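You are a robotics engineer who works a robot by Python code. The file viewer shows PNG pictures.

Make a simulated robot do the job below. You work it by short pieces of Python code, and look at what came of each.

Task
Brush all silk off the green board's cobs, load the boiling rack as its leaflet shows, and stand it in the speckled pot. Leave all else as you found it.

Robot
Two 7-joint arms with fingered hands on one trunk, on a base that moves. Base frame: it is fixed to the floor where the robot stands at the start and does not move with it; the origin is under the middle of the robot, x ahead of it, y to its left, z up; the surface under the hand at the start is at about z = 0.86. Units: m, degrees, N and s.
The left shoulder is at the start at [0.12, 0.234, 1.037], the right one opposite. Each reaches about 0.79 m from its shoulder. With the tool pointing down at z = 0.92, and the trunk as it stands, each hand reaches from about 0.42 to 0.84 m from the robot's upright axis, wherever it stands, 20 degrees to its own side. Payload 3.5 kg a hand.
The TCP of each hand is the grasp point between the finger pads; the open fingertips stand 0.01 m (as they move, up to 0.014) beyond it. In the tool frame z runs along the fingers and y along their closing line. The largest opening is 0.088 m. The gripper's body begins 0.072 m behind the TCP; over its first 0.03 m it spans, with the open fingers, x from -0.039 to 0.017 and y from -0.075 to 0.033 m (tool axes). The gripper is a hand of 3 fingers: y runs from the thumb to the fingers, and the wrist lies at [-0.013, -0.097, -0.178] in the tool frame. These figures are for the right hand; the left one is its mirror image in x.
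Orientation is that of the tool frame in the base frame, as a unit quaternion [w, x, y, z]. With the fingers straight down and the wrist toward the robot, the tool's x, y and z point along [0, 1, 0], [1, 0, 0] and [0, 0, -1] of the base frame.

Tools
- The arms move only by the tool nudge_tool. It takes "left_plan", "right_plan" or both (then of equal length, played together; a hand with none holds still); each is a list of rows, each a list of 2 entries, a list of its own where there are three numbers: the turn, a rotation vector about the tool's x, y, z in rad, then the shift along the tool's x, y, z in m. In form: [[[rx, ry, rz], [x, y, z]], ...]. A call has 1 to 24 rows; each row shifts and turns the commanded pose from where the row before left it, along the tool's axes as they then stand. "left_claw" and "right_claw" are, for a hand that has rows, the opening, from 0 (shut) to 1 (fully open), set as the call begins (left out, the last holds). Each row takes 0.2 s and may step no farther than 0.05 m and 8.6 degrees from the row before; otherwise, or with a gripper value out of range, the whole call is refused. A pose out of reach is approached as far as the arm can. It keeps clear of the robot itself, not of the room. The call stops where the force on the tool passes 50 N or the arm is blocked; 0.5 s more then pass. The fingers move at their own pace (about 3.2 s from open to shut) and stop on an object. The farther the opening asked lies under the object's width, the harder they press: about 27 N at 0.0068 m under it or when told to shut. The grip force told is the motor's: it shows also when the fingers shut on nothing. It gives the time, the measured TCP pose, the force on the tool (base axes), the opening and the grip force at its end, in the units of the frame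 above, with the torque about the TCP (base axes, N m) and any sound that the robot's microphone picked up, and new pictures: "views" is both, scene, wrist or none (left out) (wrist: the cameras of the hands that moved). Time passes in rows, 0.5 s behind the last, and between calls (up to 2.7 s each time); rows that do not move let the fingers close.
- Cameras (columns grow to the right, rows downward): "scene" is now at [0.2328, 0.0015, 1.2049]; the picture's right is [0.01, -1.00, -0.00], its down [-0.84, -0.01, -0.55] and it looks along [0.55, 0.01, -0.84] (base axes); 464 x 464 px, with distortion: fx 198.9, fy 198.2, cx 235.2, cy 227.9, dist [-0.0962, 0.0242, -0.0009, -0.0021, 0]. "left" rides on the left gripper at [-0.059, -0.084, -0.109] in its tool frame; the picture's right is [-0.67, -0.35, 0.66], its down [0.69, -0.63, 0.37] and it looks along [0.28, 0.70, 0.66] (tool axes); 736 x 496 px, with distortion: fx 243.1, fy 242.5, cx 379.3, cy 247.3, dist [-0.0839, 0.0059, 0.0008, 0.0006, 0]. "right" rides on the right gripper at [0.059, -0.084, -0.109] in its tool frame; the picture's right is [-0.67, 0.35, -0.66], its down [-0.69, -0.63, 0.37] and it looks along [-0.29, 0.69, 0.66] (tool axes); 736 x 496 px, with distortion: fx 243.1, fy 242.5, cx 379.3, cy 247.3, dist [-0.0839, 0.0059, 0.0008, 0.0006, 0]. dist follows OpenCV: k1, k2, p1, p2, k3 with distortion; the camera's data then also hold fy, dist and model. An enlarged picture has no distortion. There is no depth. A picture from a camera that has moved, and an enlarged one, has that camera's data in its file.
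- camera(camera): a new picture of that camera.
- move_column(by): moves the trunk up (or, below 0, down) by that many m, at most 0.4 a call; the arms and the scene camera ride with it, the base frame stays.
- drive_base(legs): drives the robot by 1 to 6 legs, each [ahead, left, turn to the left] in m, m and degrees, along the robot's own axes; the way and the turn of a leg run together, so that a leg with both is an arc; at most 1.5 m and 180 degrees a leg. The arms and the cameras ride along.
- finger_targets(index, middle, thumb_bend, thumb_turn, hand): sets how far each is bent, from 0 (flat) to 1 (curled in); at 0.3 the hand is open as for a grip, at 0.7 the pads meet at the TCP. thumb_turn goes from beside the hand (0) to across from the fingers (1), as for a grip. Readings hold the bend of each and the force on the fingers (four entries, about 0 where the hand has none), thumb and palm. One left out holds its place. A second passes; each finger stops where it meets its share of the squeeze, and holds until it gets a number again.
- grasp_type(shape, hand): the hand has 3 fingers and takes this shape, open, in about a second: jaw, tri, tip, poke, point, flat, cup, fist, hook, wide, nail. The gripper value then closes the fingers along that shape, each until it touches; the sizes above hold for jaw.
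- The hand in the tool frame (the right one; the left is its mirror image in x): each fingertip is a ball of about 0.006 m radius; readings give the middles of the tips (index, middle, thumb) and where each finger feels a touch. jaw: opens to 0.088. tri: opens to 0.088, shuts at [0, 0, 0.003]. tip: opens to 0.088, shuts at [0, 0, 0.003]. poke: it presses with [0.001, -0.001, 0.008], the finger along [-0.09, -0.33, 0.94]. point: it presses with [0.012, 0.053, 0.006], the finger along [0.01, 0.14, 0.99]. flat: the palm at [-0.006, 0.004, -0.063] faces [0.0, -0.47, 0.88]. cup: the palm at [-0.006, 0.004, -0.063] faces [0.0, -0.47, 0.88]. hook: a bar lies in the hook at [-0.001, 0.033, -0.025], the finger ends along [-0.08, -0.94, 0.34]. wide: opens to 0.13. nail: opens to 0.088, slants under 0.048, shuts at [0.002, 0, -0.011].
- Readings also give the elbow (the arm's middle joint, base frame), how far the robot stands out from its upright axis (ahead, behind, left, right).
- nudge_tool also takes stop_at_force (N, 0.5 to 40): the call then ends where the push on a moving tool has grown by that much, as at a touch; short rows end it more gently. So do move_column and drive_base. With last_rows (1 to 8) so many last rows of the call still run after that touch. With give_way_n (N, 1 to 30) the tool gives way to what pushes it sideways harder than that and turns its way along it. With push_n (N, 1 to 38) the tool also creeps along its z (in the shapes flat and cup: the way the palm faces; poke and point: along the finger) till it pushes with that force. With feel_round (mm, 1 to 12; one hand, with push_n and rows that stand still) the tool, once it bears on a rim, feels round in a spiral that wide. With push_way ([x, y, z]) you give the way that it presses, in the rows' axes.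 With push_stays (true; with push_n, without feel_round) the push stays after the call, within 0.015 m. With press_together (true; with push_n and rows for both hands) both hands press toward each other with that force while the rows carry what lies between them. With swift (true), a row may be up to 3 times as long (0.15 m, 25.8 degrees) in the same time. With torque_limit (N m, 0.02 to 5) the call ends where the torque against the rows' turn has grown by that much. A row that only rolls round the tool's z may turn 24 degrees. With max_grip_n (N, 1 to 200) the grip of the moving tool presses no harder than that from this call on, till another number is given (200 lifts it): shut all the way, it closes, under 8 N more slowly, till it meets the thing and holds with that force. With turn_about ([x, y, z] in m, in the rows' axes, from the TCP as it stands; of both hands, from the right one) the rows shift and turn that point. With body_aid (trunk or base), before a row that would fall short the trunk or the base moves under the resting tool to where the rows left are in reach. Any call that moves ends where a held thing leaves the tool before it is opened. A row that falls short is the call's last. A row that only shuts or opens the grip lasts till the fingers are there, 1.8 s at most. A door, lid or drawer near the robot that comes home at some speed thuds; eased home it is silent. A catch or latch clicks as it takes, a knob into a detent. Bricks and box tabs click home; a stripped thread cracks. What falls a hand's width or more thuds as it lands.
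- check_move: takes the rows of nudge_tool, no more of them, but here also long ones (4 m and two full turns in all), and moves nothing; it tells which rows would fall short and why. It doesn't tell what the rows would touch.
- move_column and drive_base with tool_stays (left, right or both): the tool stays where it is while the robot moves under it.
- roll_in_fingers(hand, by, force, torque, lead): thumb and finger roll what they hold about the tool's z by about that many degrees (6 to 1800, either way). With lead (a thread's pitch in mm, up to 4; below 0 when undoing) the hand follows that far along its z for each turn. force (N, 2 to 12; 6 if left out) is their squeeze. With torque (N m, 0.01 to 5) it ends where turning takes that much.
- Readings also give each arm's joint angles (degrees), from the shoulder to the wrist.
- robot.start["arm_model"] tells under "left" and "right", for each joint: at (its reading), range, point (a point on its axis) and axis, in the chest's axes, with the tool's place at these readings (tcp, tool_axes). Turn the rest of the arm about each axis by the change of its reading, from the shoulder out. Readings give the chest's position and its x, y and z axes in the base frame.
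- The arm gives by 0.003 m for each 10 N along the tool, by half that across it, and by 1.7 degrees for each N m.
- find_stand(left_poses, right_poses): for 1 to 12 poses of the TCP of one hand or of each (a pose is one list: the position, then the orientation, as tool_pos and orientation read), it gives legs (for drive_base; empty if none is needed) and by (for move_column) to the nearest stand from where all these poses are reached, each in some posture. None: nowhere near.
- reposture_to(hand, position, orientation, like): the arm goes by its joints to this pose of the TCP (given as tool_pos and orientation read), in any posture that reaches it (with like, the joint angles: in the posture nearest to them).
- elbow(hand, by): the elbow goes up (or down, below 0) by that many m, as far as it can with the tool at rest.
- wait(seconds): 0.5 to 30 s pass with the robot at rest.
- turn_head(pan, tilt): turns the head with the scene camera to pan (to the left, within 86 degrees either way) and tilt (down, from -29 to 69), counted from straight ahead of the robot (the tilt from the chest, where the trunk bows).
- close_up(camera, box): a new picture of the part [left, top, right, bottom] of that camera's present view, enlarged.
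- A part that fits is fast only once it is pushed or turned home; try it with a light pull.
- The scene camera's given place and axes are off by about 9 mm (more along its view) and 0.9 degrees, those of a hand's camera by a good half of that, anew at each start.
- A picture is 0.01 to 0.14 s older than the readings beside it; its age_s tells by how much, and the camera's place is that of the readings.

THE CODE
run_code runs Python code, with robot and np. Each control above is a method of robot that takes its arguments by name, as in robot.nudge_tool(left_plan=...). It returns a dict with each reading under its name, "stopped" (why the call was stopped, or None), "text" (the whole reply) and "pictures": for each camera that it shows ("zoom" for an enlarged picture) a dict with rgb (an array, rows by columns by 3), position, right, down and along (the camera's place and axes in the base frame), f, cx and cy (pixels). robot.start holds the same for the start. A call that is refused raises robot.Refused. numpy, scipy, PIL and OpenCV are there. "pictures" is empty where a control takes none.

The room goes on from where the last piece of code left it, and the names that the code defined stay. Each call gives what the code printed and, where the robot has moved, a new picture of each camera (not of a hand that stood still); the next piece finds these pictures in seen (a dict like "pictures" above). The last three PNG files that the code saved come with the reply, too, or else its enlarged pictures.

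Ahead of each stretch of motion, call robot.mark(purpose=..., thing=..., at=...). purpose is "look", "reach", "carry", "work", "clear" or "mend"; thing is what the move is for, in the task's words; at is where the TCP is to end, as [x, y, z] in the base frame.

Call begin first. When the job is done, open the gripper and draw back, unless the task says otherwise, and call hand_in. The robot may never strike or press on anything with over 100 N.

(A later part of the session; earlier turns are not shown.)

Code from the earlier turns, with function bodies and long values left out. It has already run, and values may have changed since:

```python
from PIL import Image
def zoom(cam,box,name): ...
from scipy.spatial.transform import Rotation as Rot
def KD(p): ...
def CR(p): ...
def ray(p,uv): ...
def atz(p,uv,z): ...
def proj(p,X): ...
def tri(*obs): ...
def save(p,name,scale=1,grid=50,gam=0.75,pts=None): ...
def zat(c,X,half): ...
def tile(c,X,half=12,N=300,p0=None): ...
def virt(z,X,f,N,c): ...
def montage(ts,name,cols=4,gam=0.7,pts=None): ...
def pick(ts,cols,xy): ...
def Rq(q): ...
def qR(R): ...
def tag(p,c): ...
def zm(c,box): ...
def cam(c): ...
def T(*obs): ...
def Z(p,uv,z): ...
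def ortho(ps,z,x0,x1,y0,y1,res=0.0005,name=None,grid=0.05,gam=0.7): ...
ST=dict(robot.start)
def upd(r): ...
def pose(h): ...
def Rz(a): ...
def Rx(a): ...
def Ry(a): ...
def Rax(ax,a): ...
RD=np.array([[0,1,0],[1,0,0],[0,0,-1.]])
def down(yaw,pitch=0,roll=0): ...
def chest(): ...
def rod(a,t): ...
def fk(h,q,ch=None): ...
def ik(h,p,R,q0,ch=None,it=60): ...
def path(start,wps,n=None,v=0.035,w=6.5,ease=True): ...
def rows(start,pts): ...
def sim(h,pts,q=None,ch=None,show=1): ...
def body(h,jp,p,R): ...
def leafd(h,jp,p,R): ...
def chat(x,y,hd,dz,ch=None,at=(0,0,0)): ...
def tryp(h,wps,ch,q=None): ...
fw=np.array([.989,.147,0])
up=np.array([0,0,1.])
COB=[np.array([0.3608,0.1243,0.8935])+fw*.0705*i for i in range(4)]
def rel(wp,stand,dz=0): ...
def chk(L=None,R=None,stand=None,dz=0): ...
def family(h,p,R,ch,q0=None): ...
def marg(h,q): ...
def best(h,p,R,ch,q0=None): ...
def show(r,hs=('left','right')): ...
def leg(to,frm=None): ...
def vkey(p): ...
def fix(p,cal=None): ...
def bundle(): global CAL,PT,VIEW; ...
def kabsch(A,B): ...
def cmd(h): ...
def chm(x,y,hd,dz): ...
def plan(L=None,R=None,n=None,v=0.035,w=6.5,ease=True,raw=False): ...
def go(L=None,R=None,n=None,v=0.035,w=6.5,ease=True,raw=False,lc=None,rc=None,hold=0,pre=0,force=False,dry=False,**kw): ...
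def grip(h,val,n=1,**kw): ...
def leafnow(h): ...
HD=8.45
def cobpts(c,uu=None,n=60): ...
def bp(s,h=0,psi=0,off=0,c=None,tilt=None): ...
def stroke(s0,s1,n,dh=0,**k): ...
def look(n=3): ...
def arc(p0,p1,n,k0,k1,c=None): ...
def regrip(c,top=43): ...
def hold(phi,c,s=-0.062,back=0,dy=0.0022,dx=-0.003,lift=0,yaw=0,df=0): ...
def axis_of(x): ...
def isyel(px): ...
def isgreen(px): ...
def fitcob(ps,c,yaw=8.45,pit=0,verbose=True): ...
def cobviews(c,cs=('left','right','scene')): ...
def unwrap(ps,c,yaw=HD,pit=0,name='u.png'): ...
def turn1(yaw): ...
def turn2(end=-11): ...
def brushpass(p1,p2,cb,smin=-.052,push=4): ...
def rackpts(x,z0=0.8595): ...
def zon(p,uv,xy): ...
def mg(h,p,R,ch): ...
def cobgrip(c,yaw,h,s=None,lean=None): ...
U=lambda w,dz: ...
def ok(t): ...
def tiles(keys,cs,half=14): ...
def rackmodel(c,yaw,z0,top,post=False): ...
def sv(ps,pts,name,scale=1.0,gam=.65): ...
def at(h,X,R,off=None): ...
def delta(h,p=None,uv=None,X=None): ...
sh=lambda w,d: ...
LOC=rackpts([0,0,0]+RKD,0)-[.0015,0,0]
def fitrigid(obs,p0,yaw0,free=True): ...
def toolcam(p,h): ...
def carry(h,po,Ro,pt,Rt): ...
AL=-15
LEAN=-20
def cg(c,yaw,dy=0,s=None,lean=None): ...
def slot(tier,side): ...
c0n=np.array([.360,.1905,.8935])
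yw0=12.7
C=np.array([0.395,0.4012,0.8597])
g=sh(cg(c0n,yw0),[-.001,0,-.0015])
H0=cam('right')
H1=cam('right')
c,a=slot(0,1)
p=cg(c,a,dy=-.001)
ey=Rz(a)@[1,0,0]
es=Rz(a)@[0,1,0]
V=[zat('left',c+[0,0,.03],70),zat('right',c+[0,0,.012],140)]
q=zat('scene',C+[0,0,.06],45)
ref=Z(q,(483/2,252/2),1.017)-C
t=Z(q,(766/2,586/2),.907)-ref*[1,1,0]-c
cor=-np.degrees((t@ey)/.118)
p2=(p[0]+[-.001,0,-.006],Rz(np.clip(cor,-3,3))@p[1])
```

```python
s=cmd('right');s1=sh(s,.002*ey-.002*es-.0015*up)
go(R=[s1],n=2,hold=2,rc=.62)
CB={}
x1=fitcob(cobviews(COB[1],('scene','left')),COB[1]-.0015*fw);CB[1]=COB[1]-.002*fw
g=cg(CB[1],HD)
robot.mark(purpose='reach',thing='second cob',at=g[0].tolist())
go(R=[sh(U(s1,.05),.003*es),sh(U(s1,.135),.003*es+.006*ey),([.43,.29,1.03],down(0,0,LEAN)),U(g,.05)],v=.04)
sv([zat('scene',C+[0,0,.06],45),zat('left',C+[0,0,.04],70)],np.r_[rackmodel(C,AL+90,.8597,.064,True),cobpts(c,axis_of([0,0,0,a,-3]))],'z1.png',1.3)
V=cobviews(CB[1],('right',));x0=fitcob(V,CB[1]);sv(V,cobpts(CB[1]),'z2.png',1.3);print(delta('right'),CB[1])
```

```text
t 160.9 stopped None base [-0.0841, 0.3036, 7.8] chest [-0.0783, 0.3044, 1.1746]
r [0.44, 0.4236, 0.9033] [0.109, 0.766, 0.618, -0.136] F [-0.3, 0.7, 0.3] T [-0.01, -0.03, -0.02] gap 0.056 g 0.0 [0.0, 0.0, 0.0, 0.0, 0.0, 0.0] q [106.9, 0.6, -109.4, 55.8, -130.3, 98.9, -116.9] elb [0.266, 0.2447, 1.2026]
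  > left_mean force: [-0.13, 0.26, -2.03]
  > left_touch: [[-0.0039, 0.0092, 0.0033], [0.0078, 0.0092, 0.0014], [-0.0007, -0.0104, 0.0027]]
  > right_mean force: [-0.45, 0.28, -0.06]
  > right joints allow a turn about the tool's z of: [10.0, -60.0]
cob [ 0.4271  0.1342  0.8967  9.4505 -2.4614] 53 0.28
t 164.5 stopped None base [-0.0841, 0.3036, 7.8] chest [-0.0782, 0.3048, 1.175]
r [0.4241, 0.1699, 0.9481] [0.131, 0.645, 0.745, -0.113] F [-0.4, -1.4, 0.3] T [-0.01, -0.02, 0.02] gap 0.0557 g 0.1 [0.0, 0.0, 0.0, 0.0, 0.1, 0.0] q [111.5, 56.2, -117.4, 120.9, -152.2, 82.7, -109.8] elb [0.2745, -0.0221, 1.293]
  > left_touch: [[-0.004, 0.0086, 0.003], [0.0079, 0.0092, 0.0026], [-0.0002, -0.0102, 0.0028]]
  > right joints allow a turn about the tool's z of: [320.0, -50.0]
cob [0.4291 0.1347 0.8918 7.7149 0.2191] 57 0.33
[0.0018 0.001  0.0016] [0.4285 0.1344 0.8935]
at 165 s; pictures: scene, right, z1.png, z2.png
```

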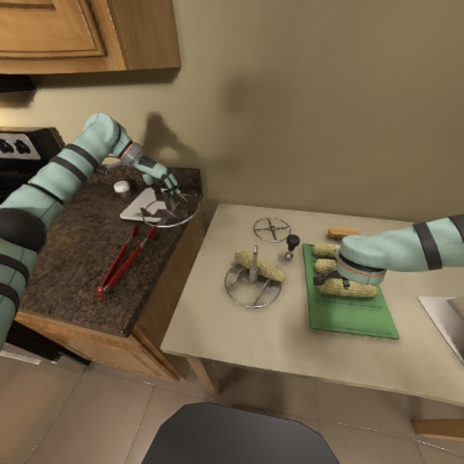

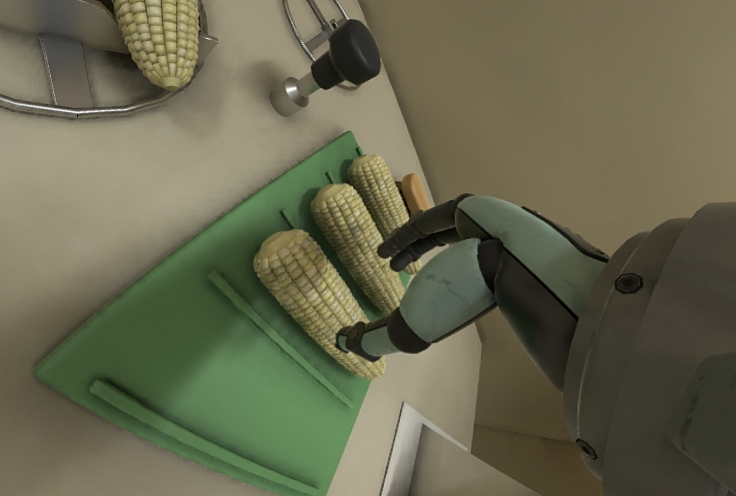

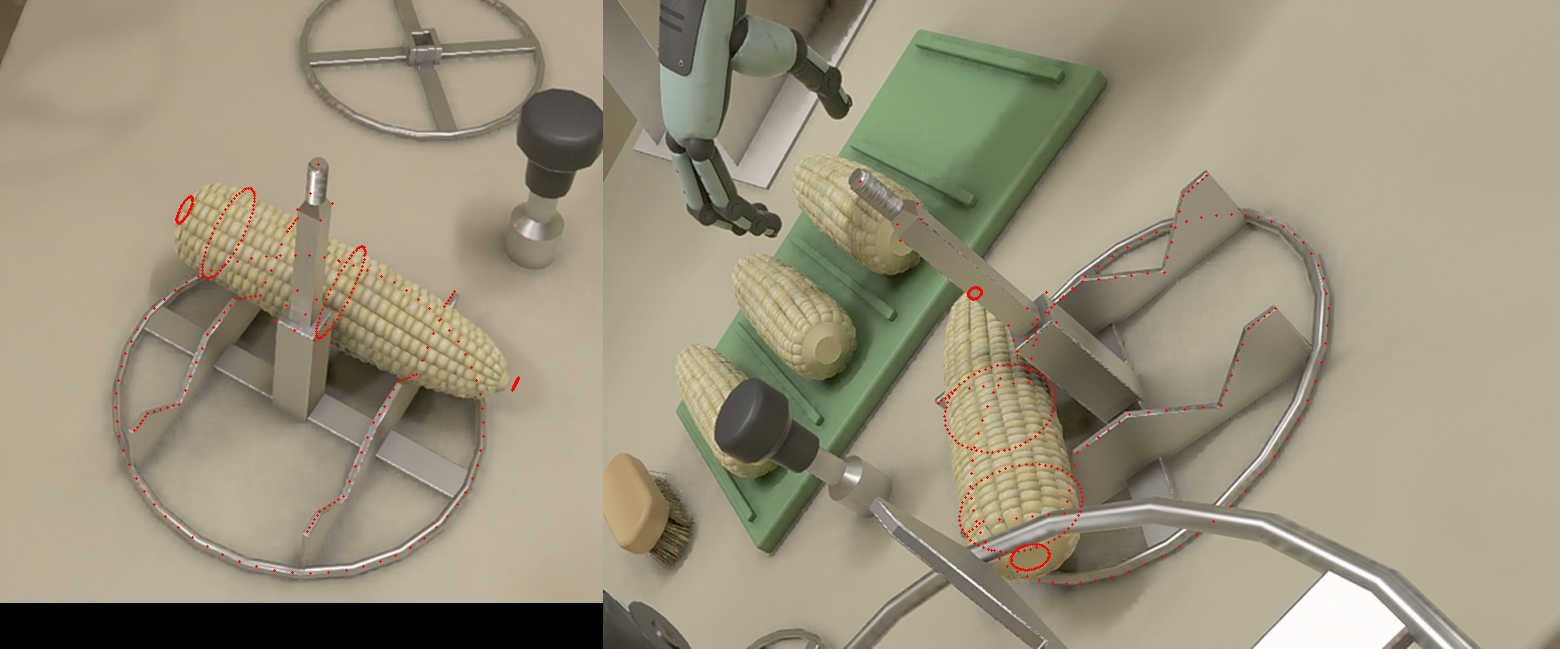

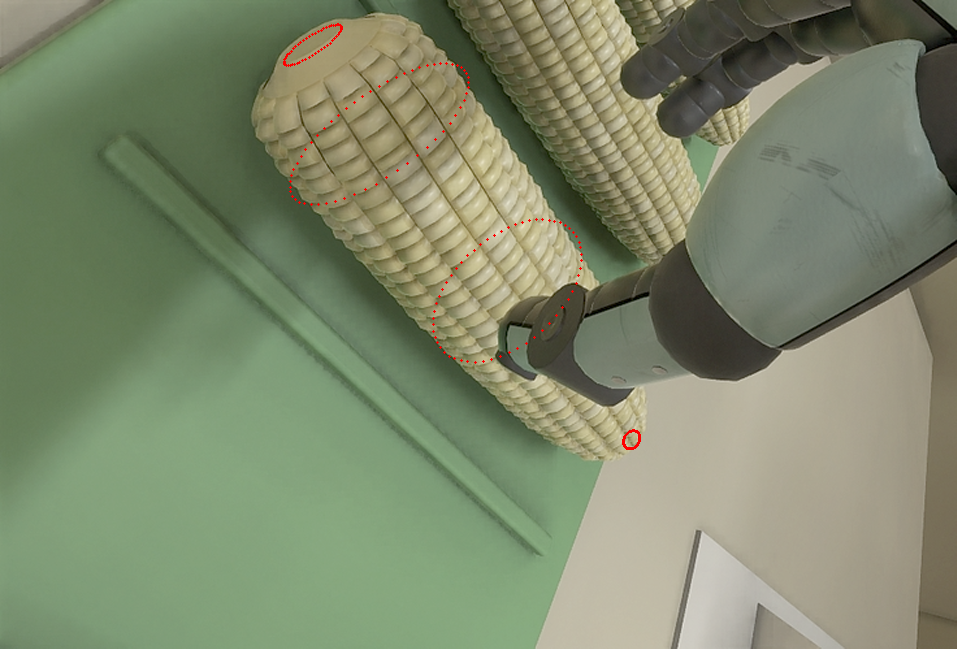

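```python
g=sh(cg(CB[1],HD),[-.0005,0,-.002])
go(R=[U(g,.02),g],n=4)
grip('right',0,2);print(ST['right_fingertips'])
c,a=slot(0,-1);p=cg(c,a+1.5,dy=-.001)
robot.mark(purpose='carry',thing='second cob',at=p[0].tolist())
go(R=[U(g,.045),([.37,.27,.975],down(0,0,LEAN)),sh(U(p,.07),-.035*ey-.02*es),sh(U(p,.05),-.005*ey+.003*es),U(p,.012)])
V=[zat('left',c+[0,0,.03],70),zat('right',c+[0,0,.012],140)];pts=cobpts(c+[0,0,.012],axis_of([0,0,0,a,-3]));sv(V,pts,'z1.png',1.1);print(delta('right'))
sv([zat('scene',C+[0,0,.06],45)],pts,'z2.png',2)
```

```text
t 165.6 stopped None base [-0.0841, 0.3036, 7.8] chest [-0.0781, 0.3049, 1.175]
r [0.4227, 0.1677, 0.894] [0.131, 0.645, 0.744, -0.113] F [0.3, 0.4, -0.3] T [-0.01, -0.01, 0.01] gap 0.0557 g 0.1 [0.0, 0.0, 0.0, 0.0, 0.0, 0.0] q [104.7, 52.0, -119.4, 117.9, -159.3, 81.9, -104.0] elb [0.2897, -0.0129, 1.2617]
  > left_touch: [[-0.0047, 0.0095, 0.0034], [0.0086, 0.0089, 0.0021], [-0.0003, -0.0097, 0.0018]]
  > right joints allow a turn about the tool's z of: [320.0, -50.0]
t 167.3 stopped None base [-0.0841, 0.3035, 7.8] chest [-0.0781, 0.3048, 1.175]
r [0.4228, 0.1676, 0.8941] [0.131, 0.645, 0.745, -0.113] F [0.4, -0.9, 1.3] T [-0.04, -0.03, 0.05] gap 0.0326 g 24.9 [15.0, 9.8, 0.0, 0.1, 23.3, 0.1] q [104.7, 52.1, -119.4, 118.0, -159.4, 81.9, -104.0] elb [0.2897, -0.0129, 1.2617]
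  > left_mean force: [-0.06, 0.32, -2.0]
  > left_touch: [[-0.0041, 0.0088, 0.0021], [0.0074, 0.009, 0.0018], [-0.0001, -0.0092, 0.0025]]
  > right_mean force: [0.23, -0.03, -0.14]
  > right_touch: [[0.005, 0.0202, 0.0015], [-0.0088, 0.0204, 0.0035], [-0.0002, -0.0217, 0.0012]]
  > right joints allow a turn about the tool's z of: [320.0, -50.0]
[[0.0049, 0.0226, 0.0032], [-0.0092, 0.0244, 0.0034], [-0.0004, -0.0248, 0.0031]]
t 170.3 stopped None base [-0.0841, 0.3036, 7.8] chest [-0.078, 0.3058, 1.175]
r [0.3699, 0.4442, 0.9134] [0.108, 0.773, 0.609, -0.138] F [0.0, 0.5, -1.6] T [0.05, -0.03, 0.01] gap 0.0319 g 24.8 [14.9, 8.4, 0.0, 0.0, 23.3, 0.1] q [111.7, -1.4, -106.9, 66.6, -130.5, 106.7, -108.8] elb [0.2517, 0.2613, 1.2235]
  > left_touch: [[-0.0034, 0.0091, 0.0026], [0.0079, 0.0088, 0.0018], [0.0002, -0.01, 0.0022]]
  > right_touch: [[0.0057, 0.02, 0.0022], [-0.0093, 0.0213, 0.0033], [-0.0003, -0.0217, 0.0013]]
  > right joints allow a turn about the tool's z of: [0.0, -70.0]
[ 0.0012  0.001  -0.0007]
at 170 s; pictures: scene, right, z1.png, z2.png
```

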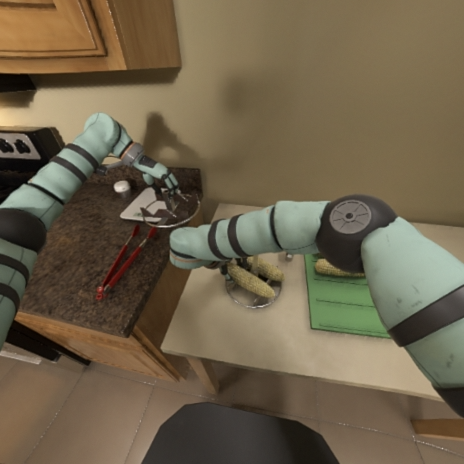

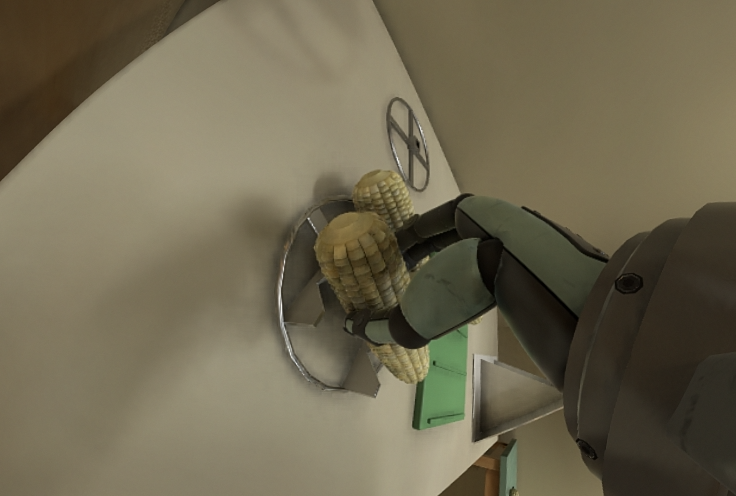

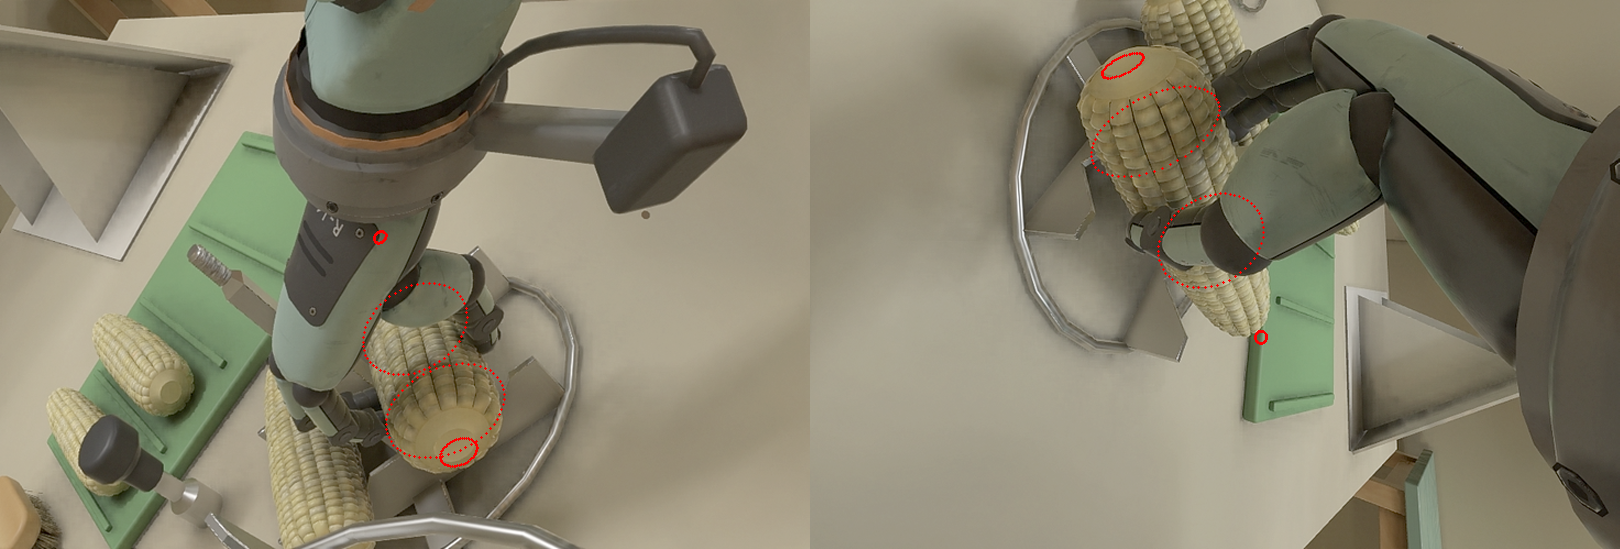

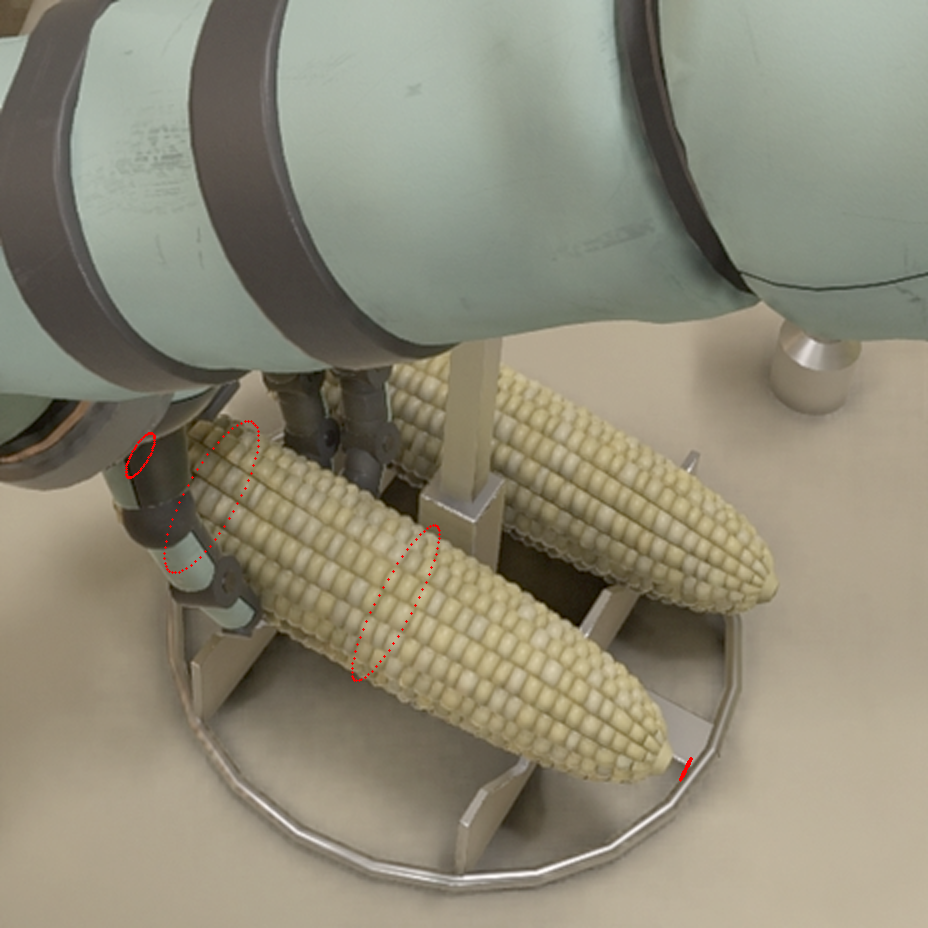

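```python
p2=sh(p,-.002*es-.001*ey-.004*up)
go(R=[U(p2,.007),p2],n=4,stop_at_force=3.5)
s1=cmd('right');CB[2]=COB[2]-.002*fw;CB[3]=COB[3]-.002*fw
g=cg(CB[2],HD)
robot.mark(purpose='reach',thing='third cob',at=g[0].tolist())
go(R=[sh(U(s1,.05),.003*es),sh(U(s1,.085),-.04*ey),([.35,.30,.995],down(0,0,LEAN)),U(g,.06)],v=.04,rc=.6,pre=4)
pts=np.r_[rackmodel(C,AL+90,.8597,.064,True),cobpts(c,axis_of([0,0,0,a,-3]))]
sv([zat('scene',C+[0,0,.06],45),zat('left',C+[0,0,.04],70)],pts,'z1.png',1.3)
VM=[zat('left',pose('left')[0]-[0,0,.04],140),zat('scene',pose('left')[0]-[0,0,.03],40)]
sv(VM[:1],None,'z2.png',1.5,gam=.55);sv(VM[1:],None,'z3.png',2,gam=.5)
```

```text
t 171.8 stopped stopped in row 4 (right hand): the force on the tool changed by as much as was asked; the commanded pose now lies on the row's line, as far along as the tool got base [-0.0841, 0.3036, 7.8] chest [-0.0771, 0.3058, 1.1752]
r [0.3678, 0.4424, 0.9011] [0.108, 0.773, 0.609, -0.138] F [-1.0, 0.5, -1.3] T [-0.01, 0.0, -0.02] gap 0.0319 g 24.5 [15.8, 8.7, 0.0, 0.0, 24.0, 0.0] q [108.1, -1.1, -104.4, 66.7, -136.7, 109.7, -109.8] elb [0.2599, 0.2562, 1.2047]
  > left_touch: [[-0.0037, 0.009, 0.0033], [0.0085, 0.0083, 0.0024], [-0.0002, -0.0096, 0.0025]]
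  > right_touch: [[0.0054, 0.0195, 0.0019], [-0.0094, 0.0213, 0.0047], [-0.0001, -0.0226, 0.0003]]
  > right joints allow a turn about the tool's z of: [0.0, -80.0]
  > stopped in row 4 (right hand): the force on the tool changed by as much as was asked; the commanded pose now lies on the row's line, as far along as the tool got
t 176.7 stopped None base [-0.0841, 0.3036, 7.8] chest [-0.0773, 0.304, 1.1732]
r [0.4939, 0.1789, 0.9592] [0.132, 0.644, 0.745, -0.115] F [0.0, 0.0, -0.3] T [0.01, 0.0, 0.02] gap 0.0542 g 0.0 [0.0, 0.1, 0.0, 0.0, 0.0, 0.1] q [106.5, 54.3, -109.5, 104.8, -146.2, 78.9, -123.2] elb [0.2872, -0.0182, 1.2707]
  > left_touch: [[-0.0038, 0.0086, 0.0032], [0.0099, 0.0099, 0.0031], [0.002, -0.0106, 0.0019]]
  > right joints allow a turn about the tool's z of: [140.0, -40.0]
at 177 s; pictures: scene, right, z1.png, z2.png, z3.png
```

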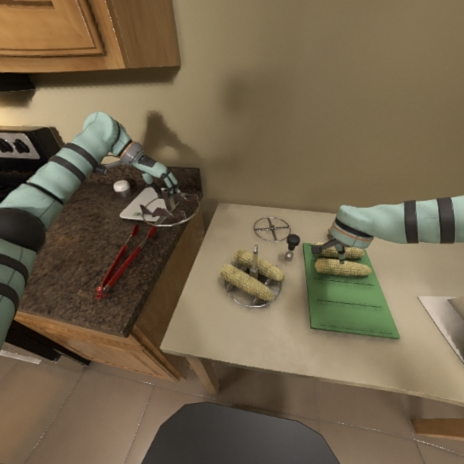

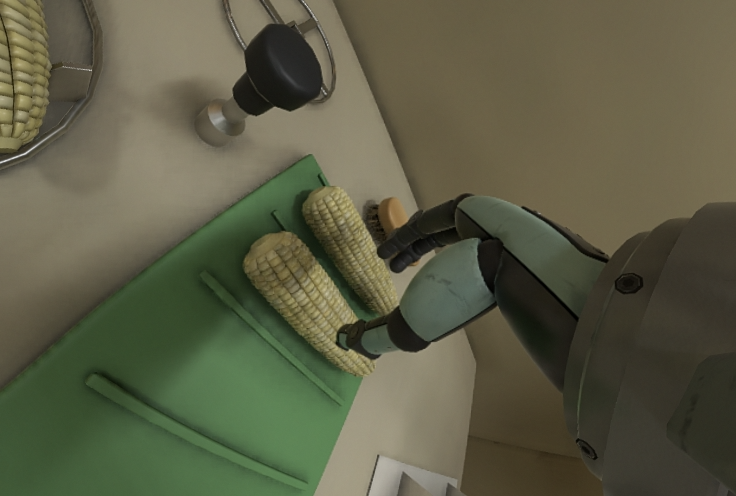

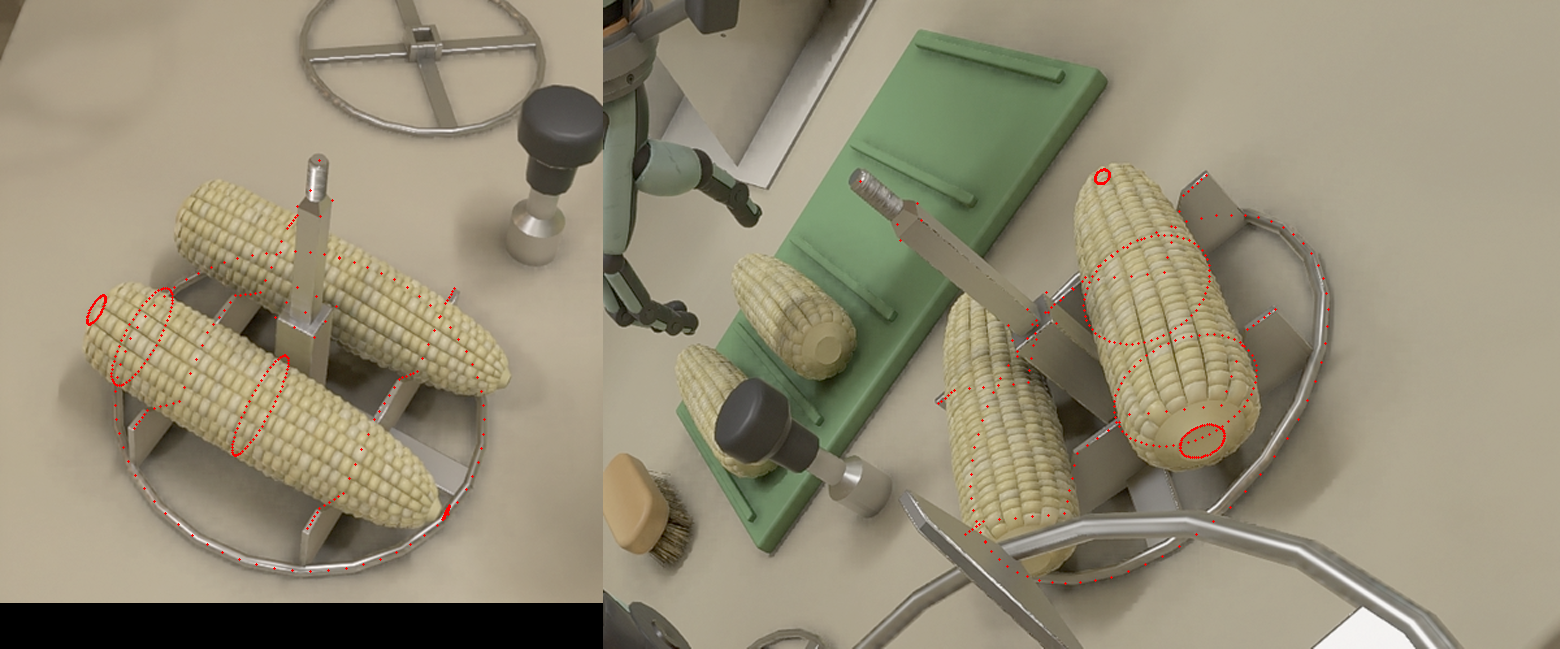

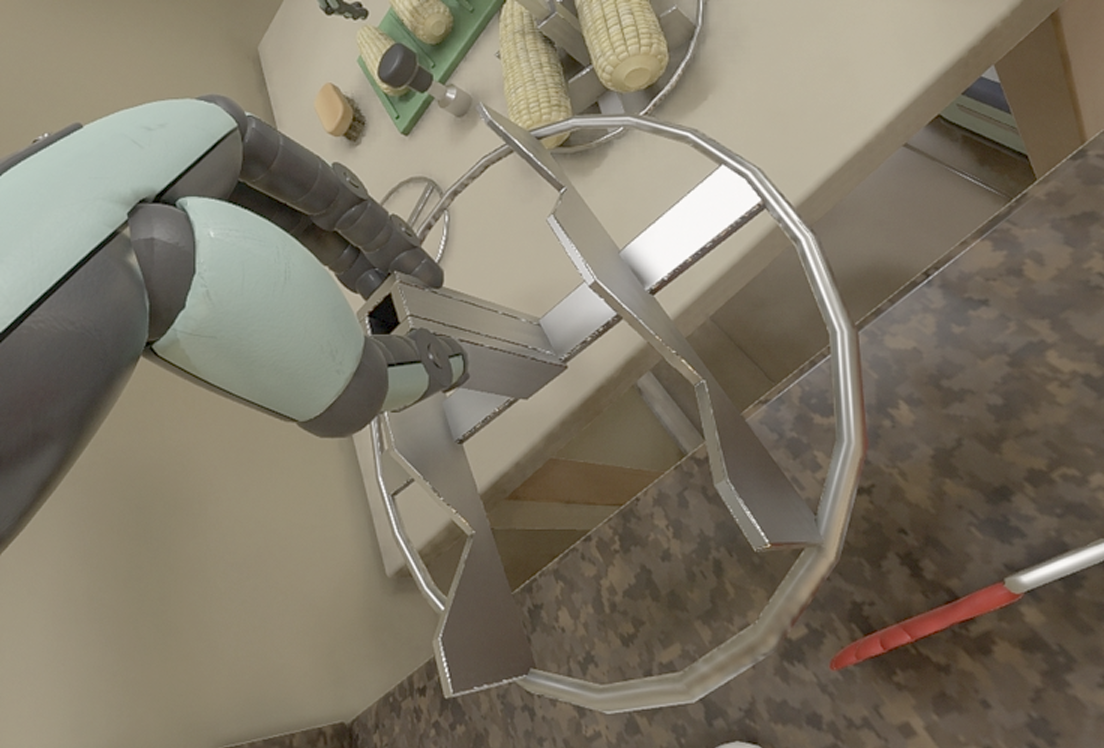

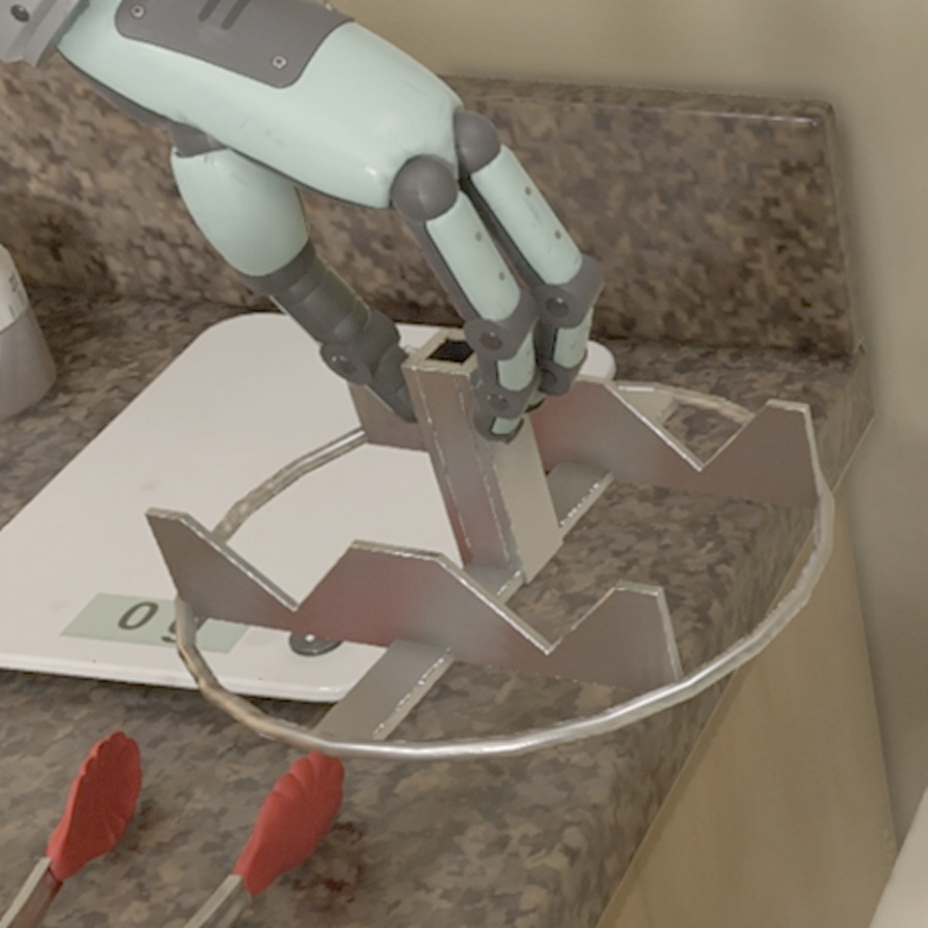

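```python
ob=[(VM[1],LOC[1,i],np.array(uv)/2) for i,uv in enumerate([(660,590),(621,587),(550,651),(441,557),(356,544),(296,609),(188,516),(148,513)])]
ob+=[(VM[1],LOC[0,i],np.array(uv)/2) for i,uv in enumerate([(805,406),(771,402),(701,468),(610,382)])]+[(VM[1],[0,0,.0635],(447/2,350/2))]
obl=[(VM[0],LOC[j,i],np.array(uv)/1.5) for j,i,uv in [(1,0,(482,105)),(1,2,(566,190)),(1,3,(550,219)),(1,4,(590,281)),(1,5,(701,381)),(1,6,(721,483)),(1,7,(762,548)),(0,7,(449,695)),(0,6,(438,640)),(0,5,(471,532)),(0,4,(391,449))]]
fitrigid(ob,[.45,.675,1.025],7);fitrigid(obl,[.45,.675,1.025],7)
pm,Rm=fitrigid(ob+obl,[.45,.675,1.025],7)
G=carry('left',pm,Rm,C+[0,0,.157+.006],Rz(AL));print(G[0],Rot.from_matrix(G[1]@RD.T).as_euler('ZYX',degrees=True))
print(chk(L=[U(G,.02),G,U(G,-.1)]))
o=sim('left',path(pose('left'),[U(G,.02),G,U(G,-.1)]),show=3)
```

```text
pos [0.451  0.6724 1.0298] tilt [-1.3 -0.1] yaw 2.1 res 0.0012
pos [0.4539 0.6763 1.0296] tilt [-0.4 -0.1] yaw 2.2 res 0.0006
pos [0.4547 0.6753 1.0278] tilt [-0.7 -0.7] yaw 2.1 res 0.0014
[0.3916 0.402  1.0751] [-100.303    -4.32      7.3987]
every row is in reach
0 [0.444 0.644 1.083] [  72.   59.  -35.   66.  147. -110.  -35.] 0.0 elb [0.147 0.77  1.161] leaf 0.677
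3 [0.412 0.498 1.092] [ 74.  53. -38.  87. 139. -99. -22.] 0.0 elb [0.17  0.747 1.153] leaf 0.531
6 [0.394 0.415 1.095] [ 78.  45. -42.  90. 136. -96. -18.] 0.0 elb [0.2   0.708 1.154] leaf 0.45
9 [0.392 0.402 1.05 ] [ 74.  41. -43.  90. 133. -95. -23.] 0.0 elb [0.201 0.699 1.125] leaf 0.442
12 [0.392 0.402 0.975] [ 65.  38. -43.  89. 124. -91. -29.] 0.0 elb [0.187 0.697 1.078] leaf 0.451
at 177 s; pictures: scene
```

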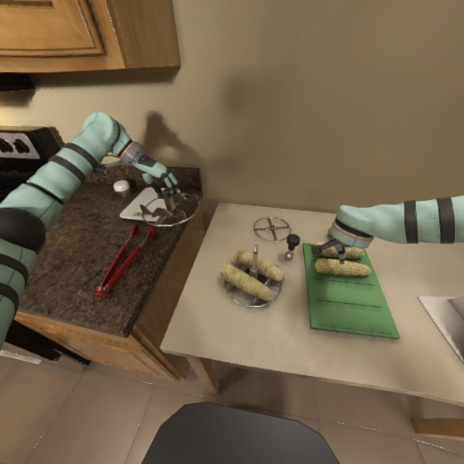

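```python
robot.mark(purpose='carry',thing='second tier of the boiling rack',at=U(G,-.099)[0].tolist())
s=cmd('left')
go(L=[([.43,.57,1.097],Rz(-7)@s[1]),U(G,.02),G])
def near():
    X=C+[0,0,.16];global NV
    NV=[tile('scene',X,22,600),tile('left',X,55,600)];montage([('scene',NV[0]),('left',NV[1])],'z1.png',cols=2,gam=.6)
near()
VM=[zat('left',pose('left')[0]-[0,0,.04],140),zat('scene',pose('left')[0]-[0,0,.06],55)]
pts=rackmodel(C,AL,C[2]+.163,.0635)
sv(VM[:1],pts,'z2.png',1.5,gam=.55);sv(VM[1:],pts,'z3.png',2,gam=.6)
```

```text
t 179.8 stopped None base [-0.0841, 0.3036, 7.8] chest [-0.0774, 0.3023, 1.175]
l [0.3931, 0.403, 1.0742] [0.043, 0.993, -0.086, 0.062] F [-0.6, -0.6, -1.8] T [-0.05, 0.04, 0.01] gap 0.0132 g 26.6 [17.0, 7.6, 0.0, 0.0, 24.5, 0.0] q [76.6, 41.6, -42.2, 89.6, 134.4, -96.3, -20.4] elb [0.2041, 0.696, 1.1425]
  > left_touch: [[-0.0039, 0.0089, 0.0031], [0.0095, 0.0087, 0.0028], [-0.0005, -0.0094, 0.002]]
  > left joints allow a turn about the tool's z of: [40.0, -190.0]
at 180 s; pictures: scene, left, z1.png, z2.png, z3.png
```

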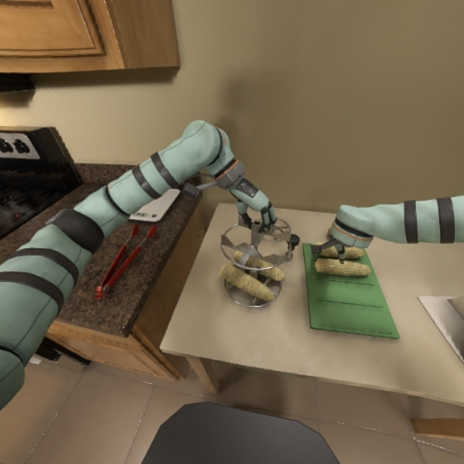

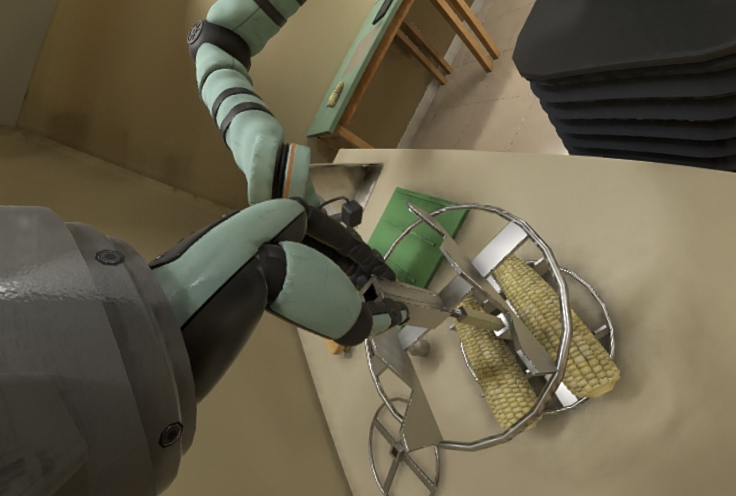

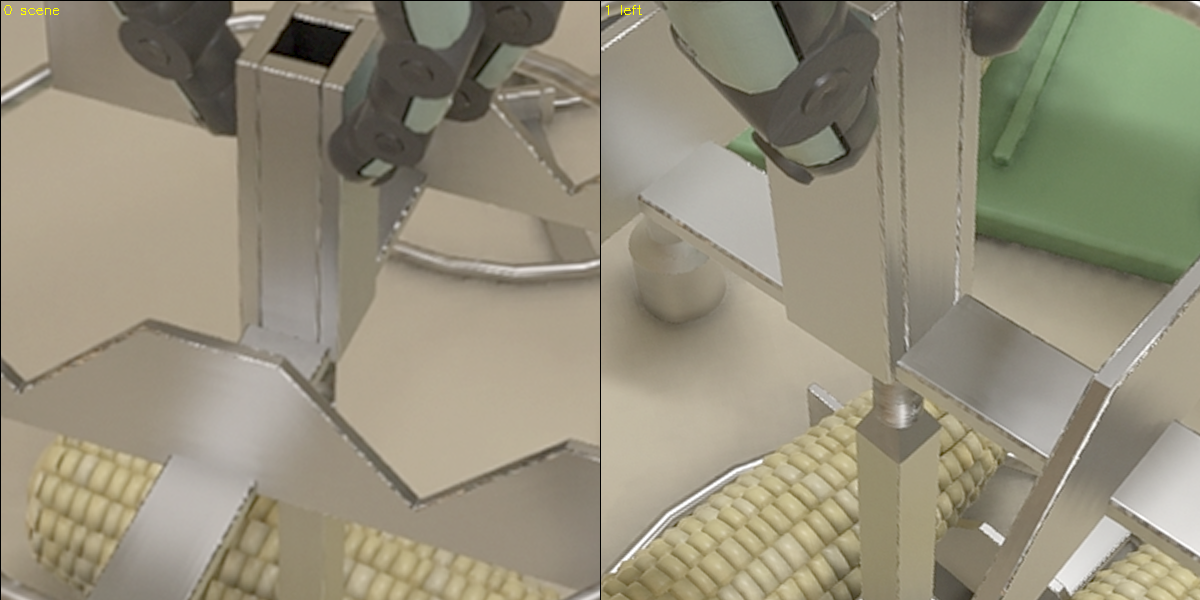

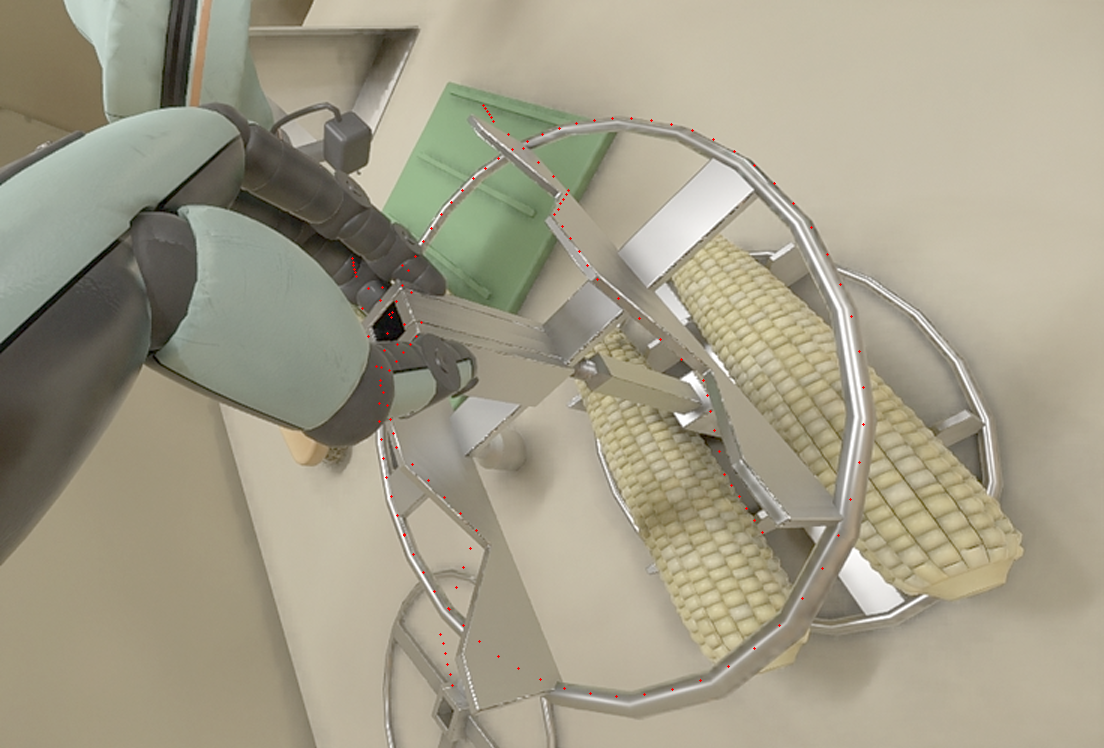

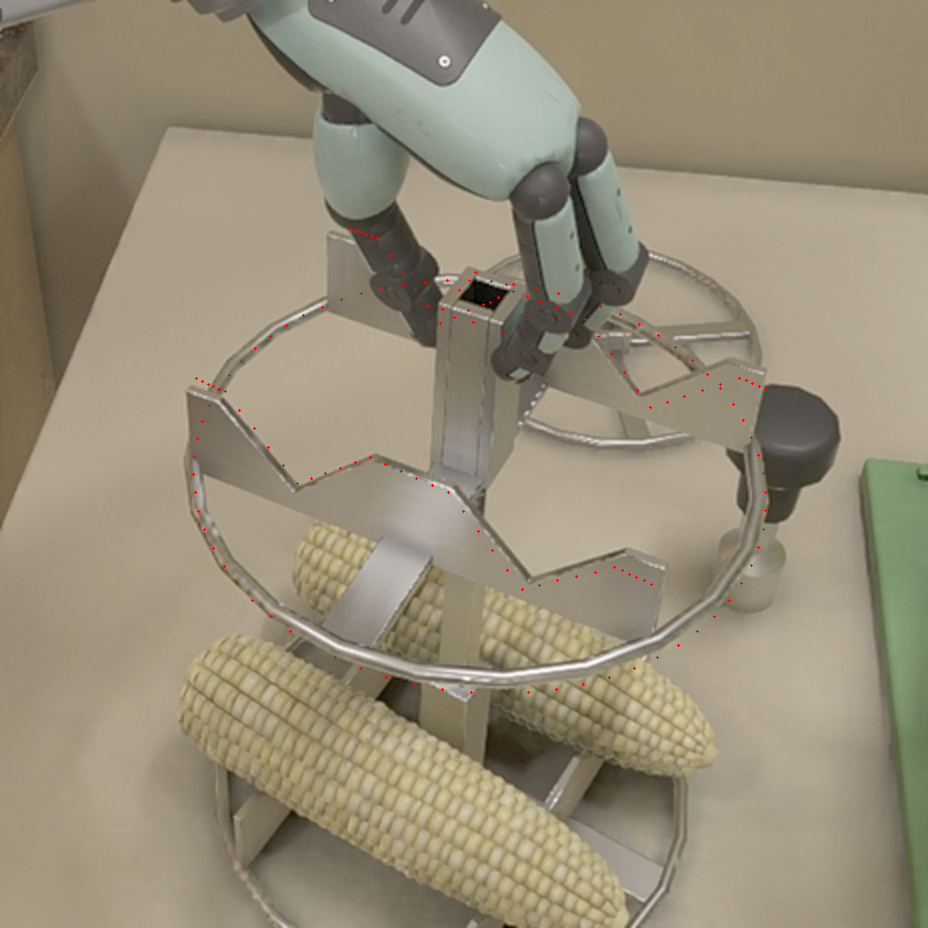

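```python
ob=[(VM[1],LOC[1,i],np.array(uv)/2) for i,uv in enumerate([(663,565),(629,550),(530,581),(452,487),(376,457),(295,489),(222,398),(189,387)])]
ob+=[(VM[1],LOC[0,i],np.array(uv)/2) for i,uv in zip([0,1,2,7],[(764,370),(733,361),(639,393),(330,233)])]+[(VM[1],[0,0,.0635],(484/2,293/2))]
obl=[(VM[0],LOC[j,i],np.array(uv)/1.5) for j,i,uv in [(1,0,(472,119)),(1,2,(563,196)),(1,3,(549,220)),(1,4,(592,277)),(1,5,(709,370)),(1,6,(739,463)),(1,7,(784,521)),(0,7,(474,708)),(0,6,(460,657)),(0,5,(488,547)),(0,4,(401,467))]]
p1,R1=fitrigid(ob,[.395,.4,1.025],-10);p2,R2=fitrigid(obl,[.395,.4,1.025],-10)
def lateral(tiles_,dpx,X):
    A=np.array([t['right'][:2] for t in tiles_]);b=[d*np.linalg.norm(X-t['position'])/t['f'] for t,d in zip(tiles_,dpx)]
    print('cond',np.linalg.cond(A).round(1),np.round(b,4));return np.r_[np.linalg.lstsq(A,b,rcond=None)[0],0]
dv=lateral(NV,[4,17],C+[0,0,.16]);print(dv)
```

```text
pos [0.3941 0.4021 1.0246] tilt [-0.7  1. ] yaw -11.1 res 0.0007
pos [0.3961 0.404  1.0223] tilt [0.4 0.7] yaw -10.8 res 0.0007
cond 1.4 [0.0007 0.0024]
[-0.0022 -0.0011  0.    ]
at 180 s; pictures: none, as the robot has not moved
```

```python
def about(w,pivot,D,d=0): return np.array(pivot)+D@(w[0]-pivot)+d,D@w[1]
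s=cmd('left');G1=about(s,C+[0,0,.163],Ry(-.8)@Rz(-4),dv)
go(L=[G1,U(G1,-.005),U(G1,-.010),U(G1,-.015),U(G1,-.020)],raw=True,stop_at_force=3)
near()
VM=[zat('left',pose('left')[0]-[0,0,.04],140),zat('scene',pose('left')[0]-[0,0,.06],55)]
pts=rackmodel(C,AL,C[2]+.163+cmd('left')[0][2]-G1[0][2],.0635)
sv(VM[:1],pts,'z2.png',1.5,gam=.55)
```

```text
t 181.3 stopped None base [-0.0841, 0.3036, 7.8] chest [-0.0774, 0.3023, 1.175]
l [0.3902, 0.4026, 1.056] [0.048, 0.989, -0.123, 0.065] F [-0.3, 0.7, -2.9] T [0.02, -0.05, 0.03] gap 0.0132 g 26.8 [16.9, 7.5, 0.1, 0.0, 24.5, 0.1] q [74.3, 40.5, -42.0, 89.4, 134.9, -97.4, -25.0] elb [0.2021, 0.6966, 1.1295]
  > left_touch: [[-0.0032, 0.009, 0.0032], [0.0102, 0.0092, 0.0034], [-0.0007, -0.0098, 0.0023]]
  > left joints allow a turn about the tool's z of: [40.0, -200.0]
at 181 s; pictures: scene, left, z1.png, z2.png
```

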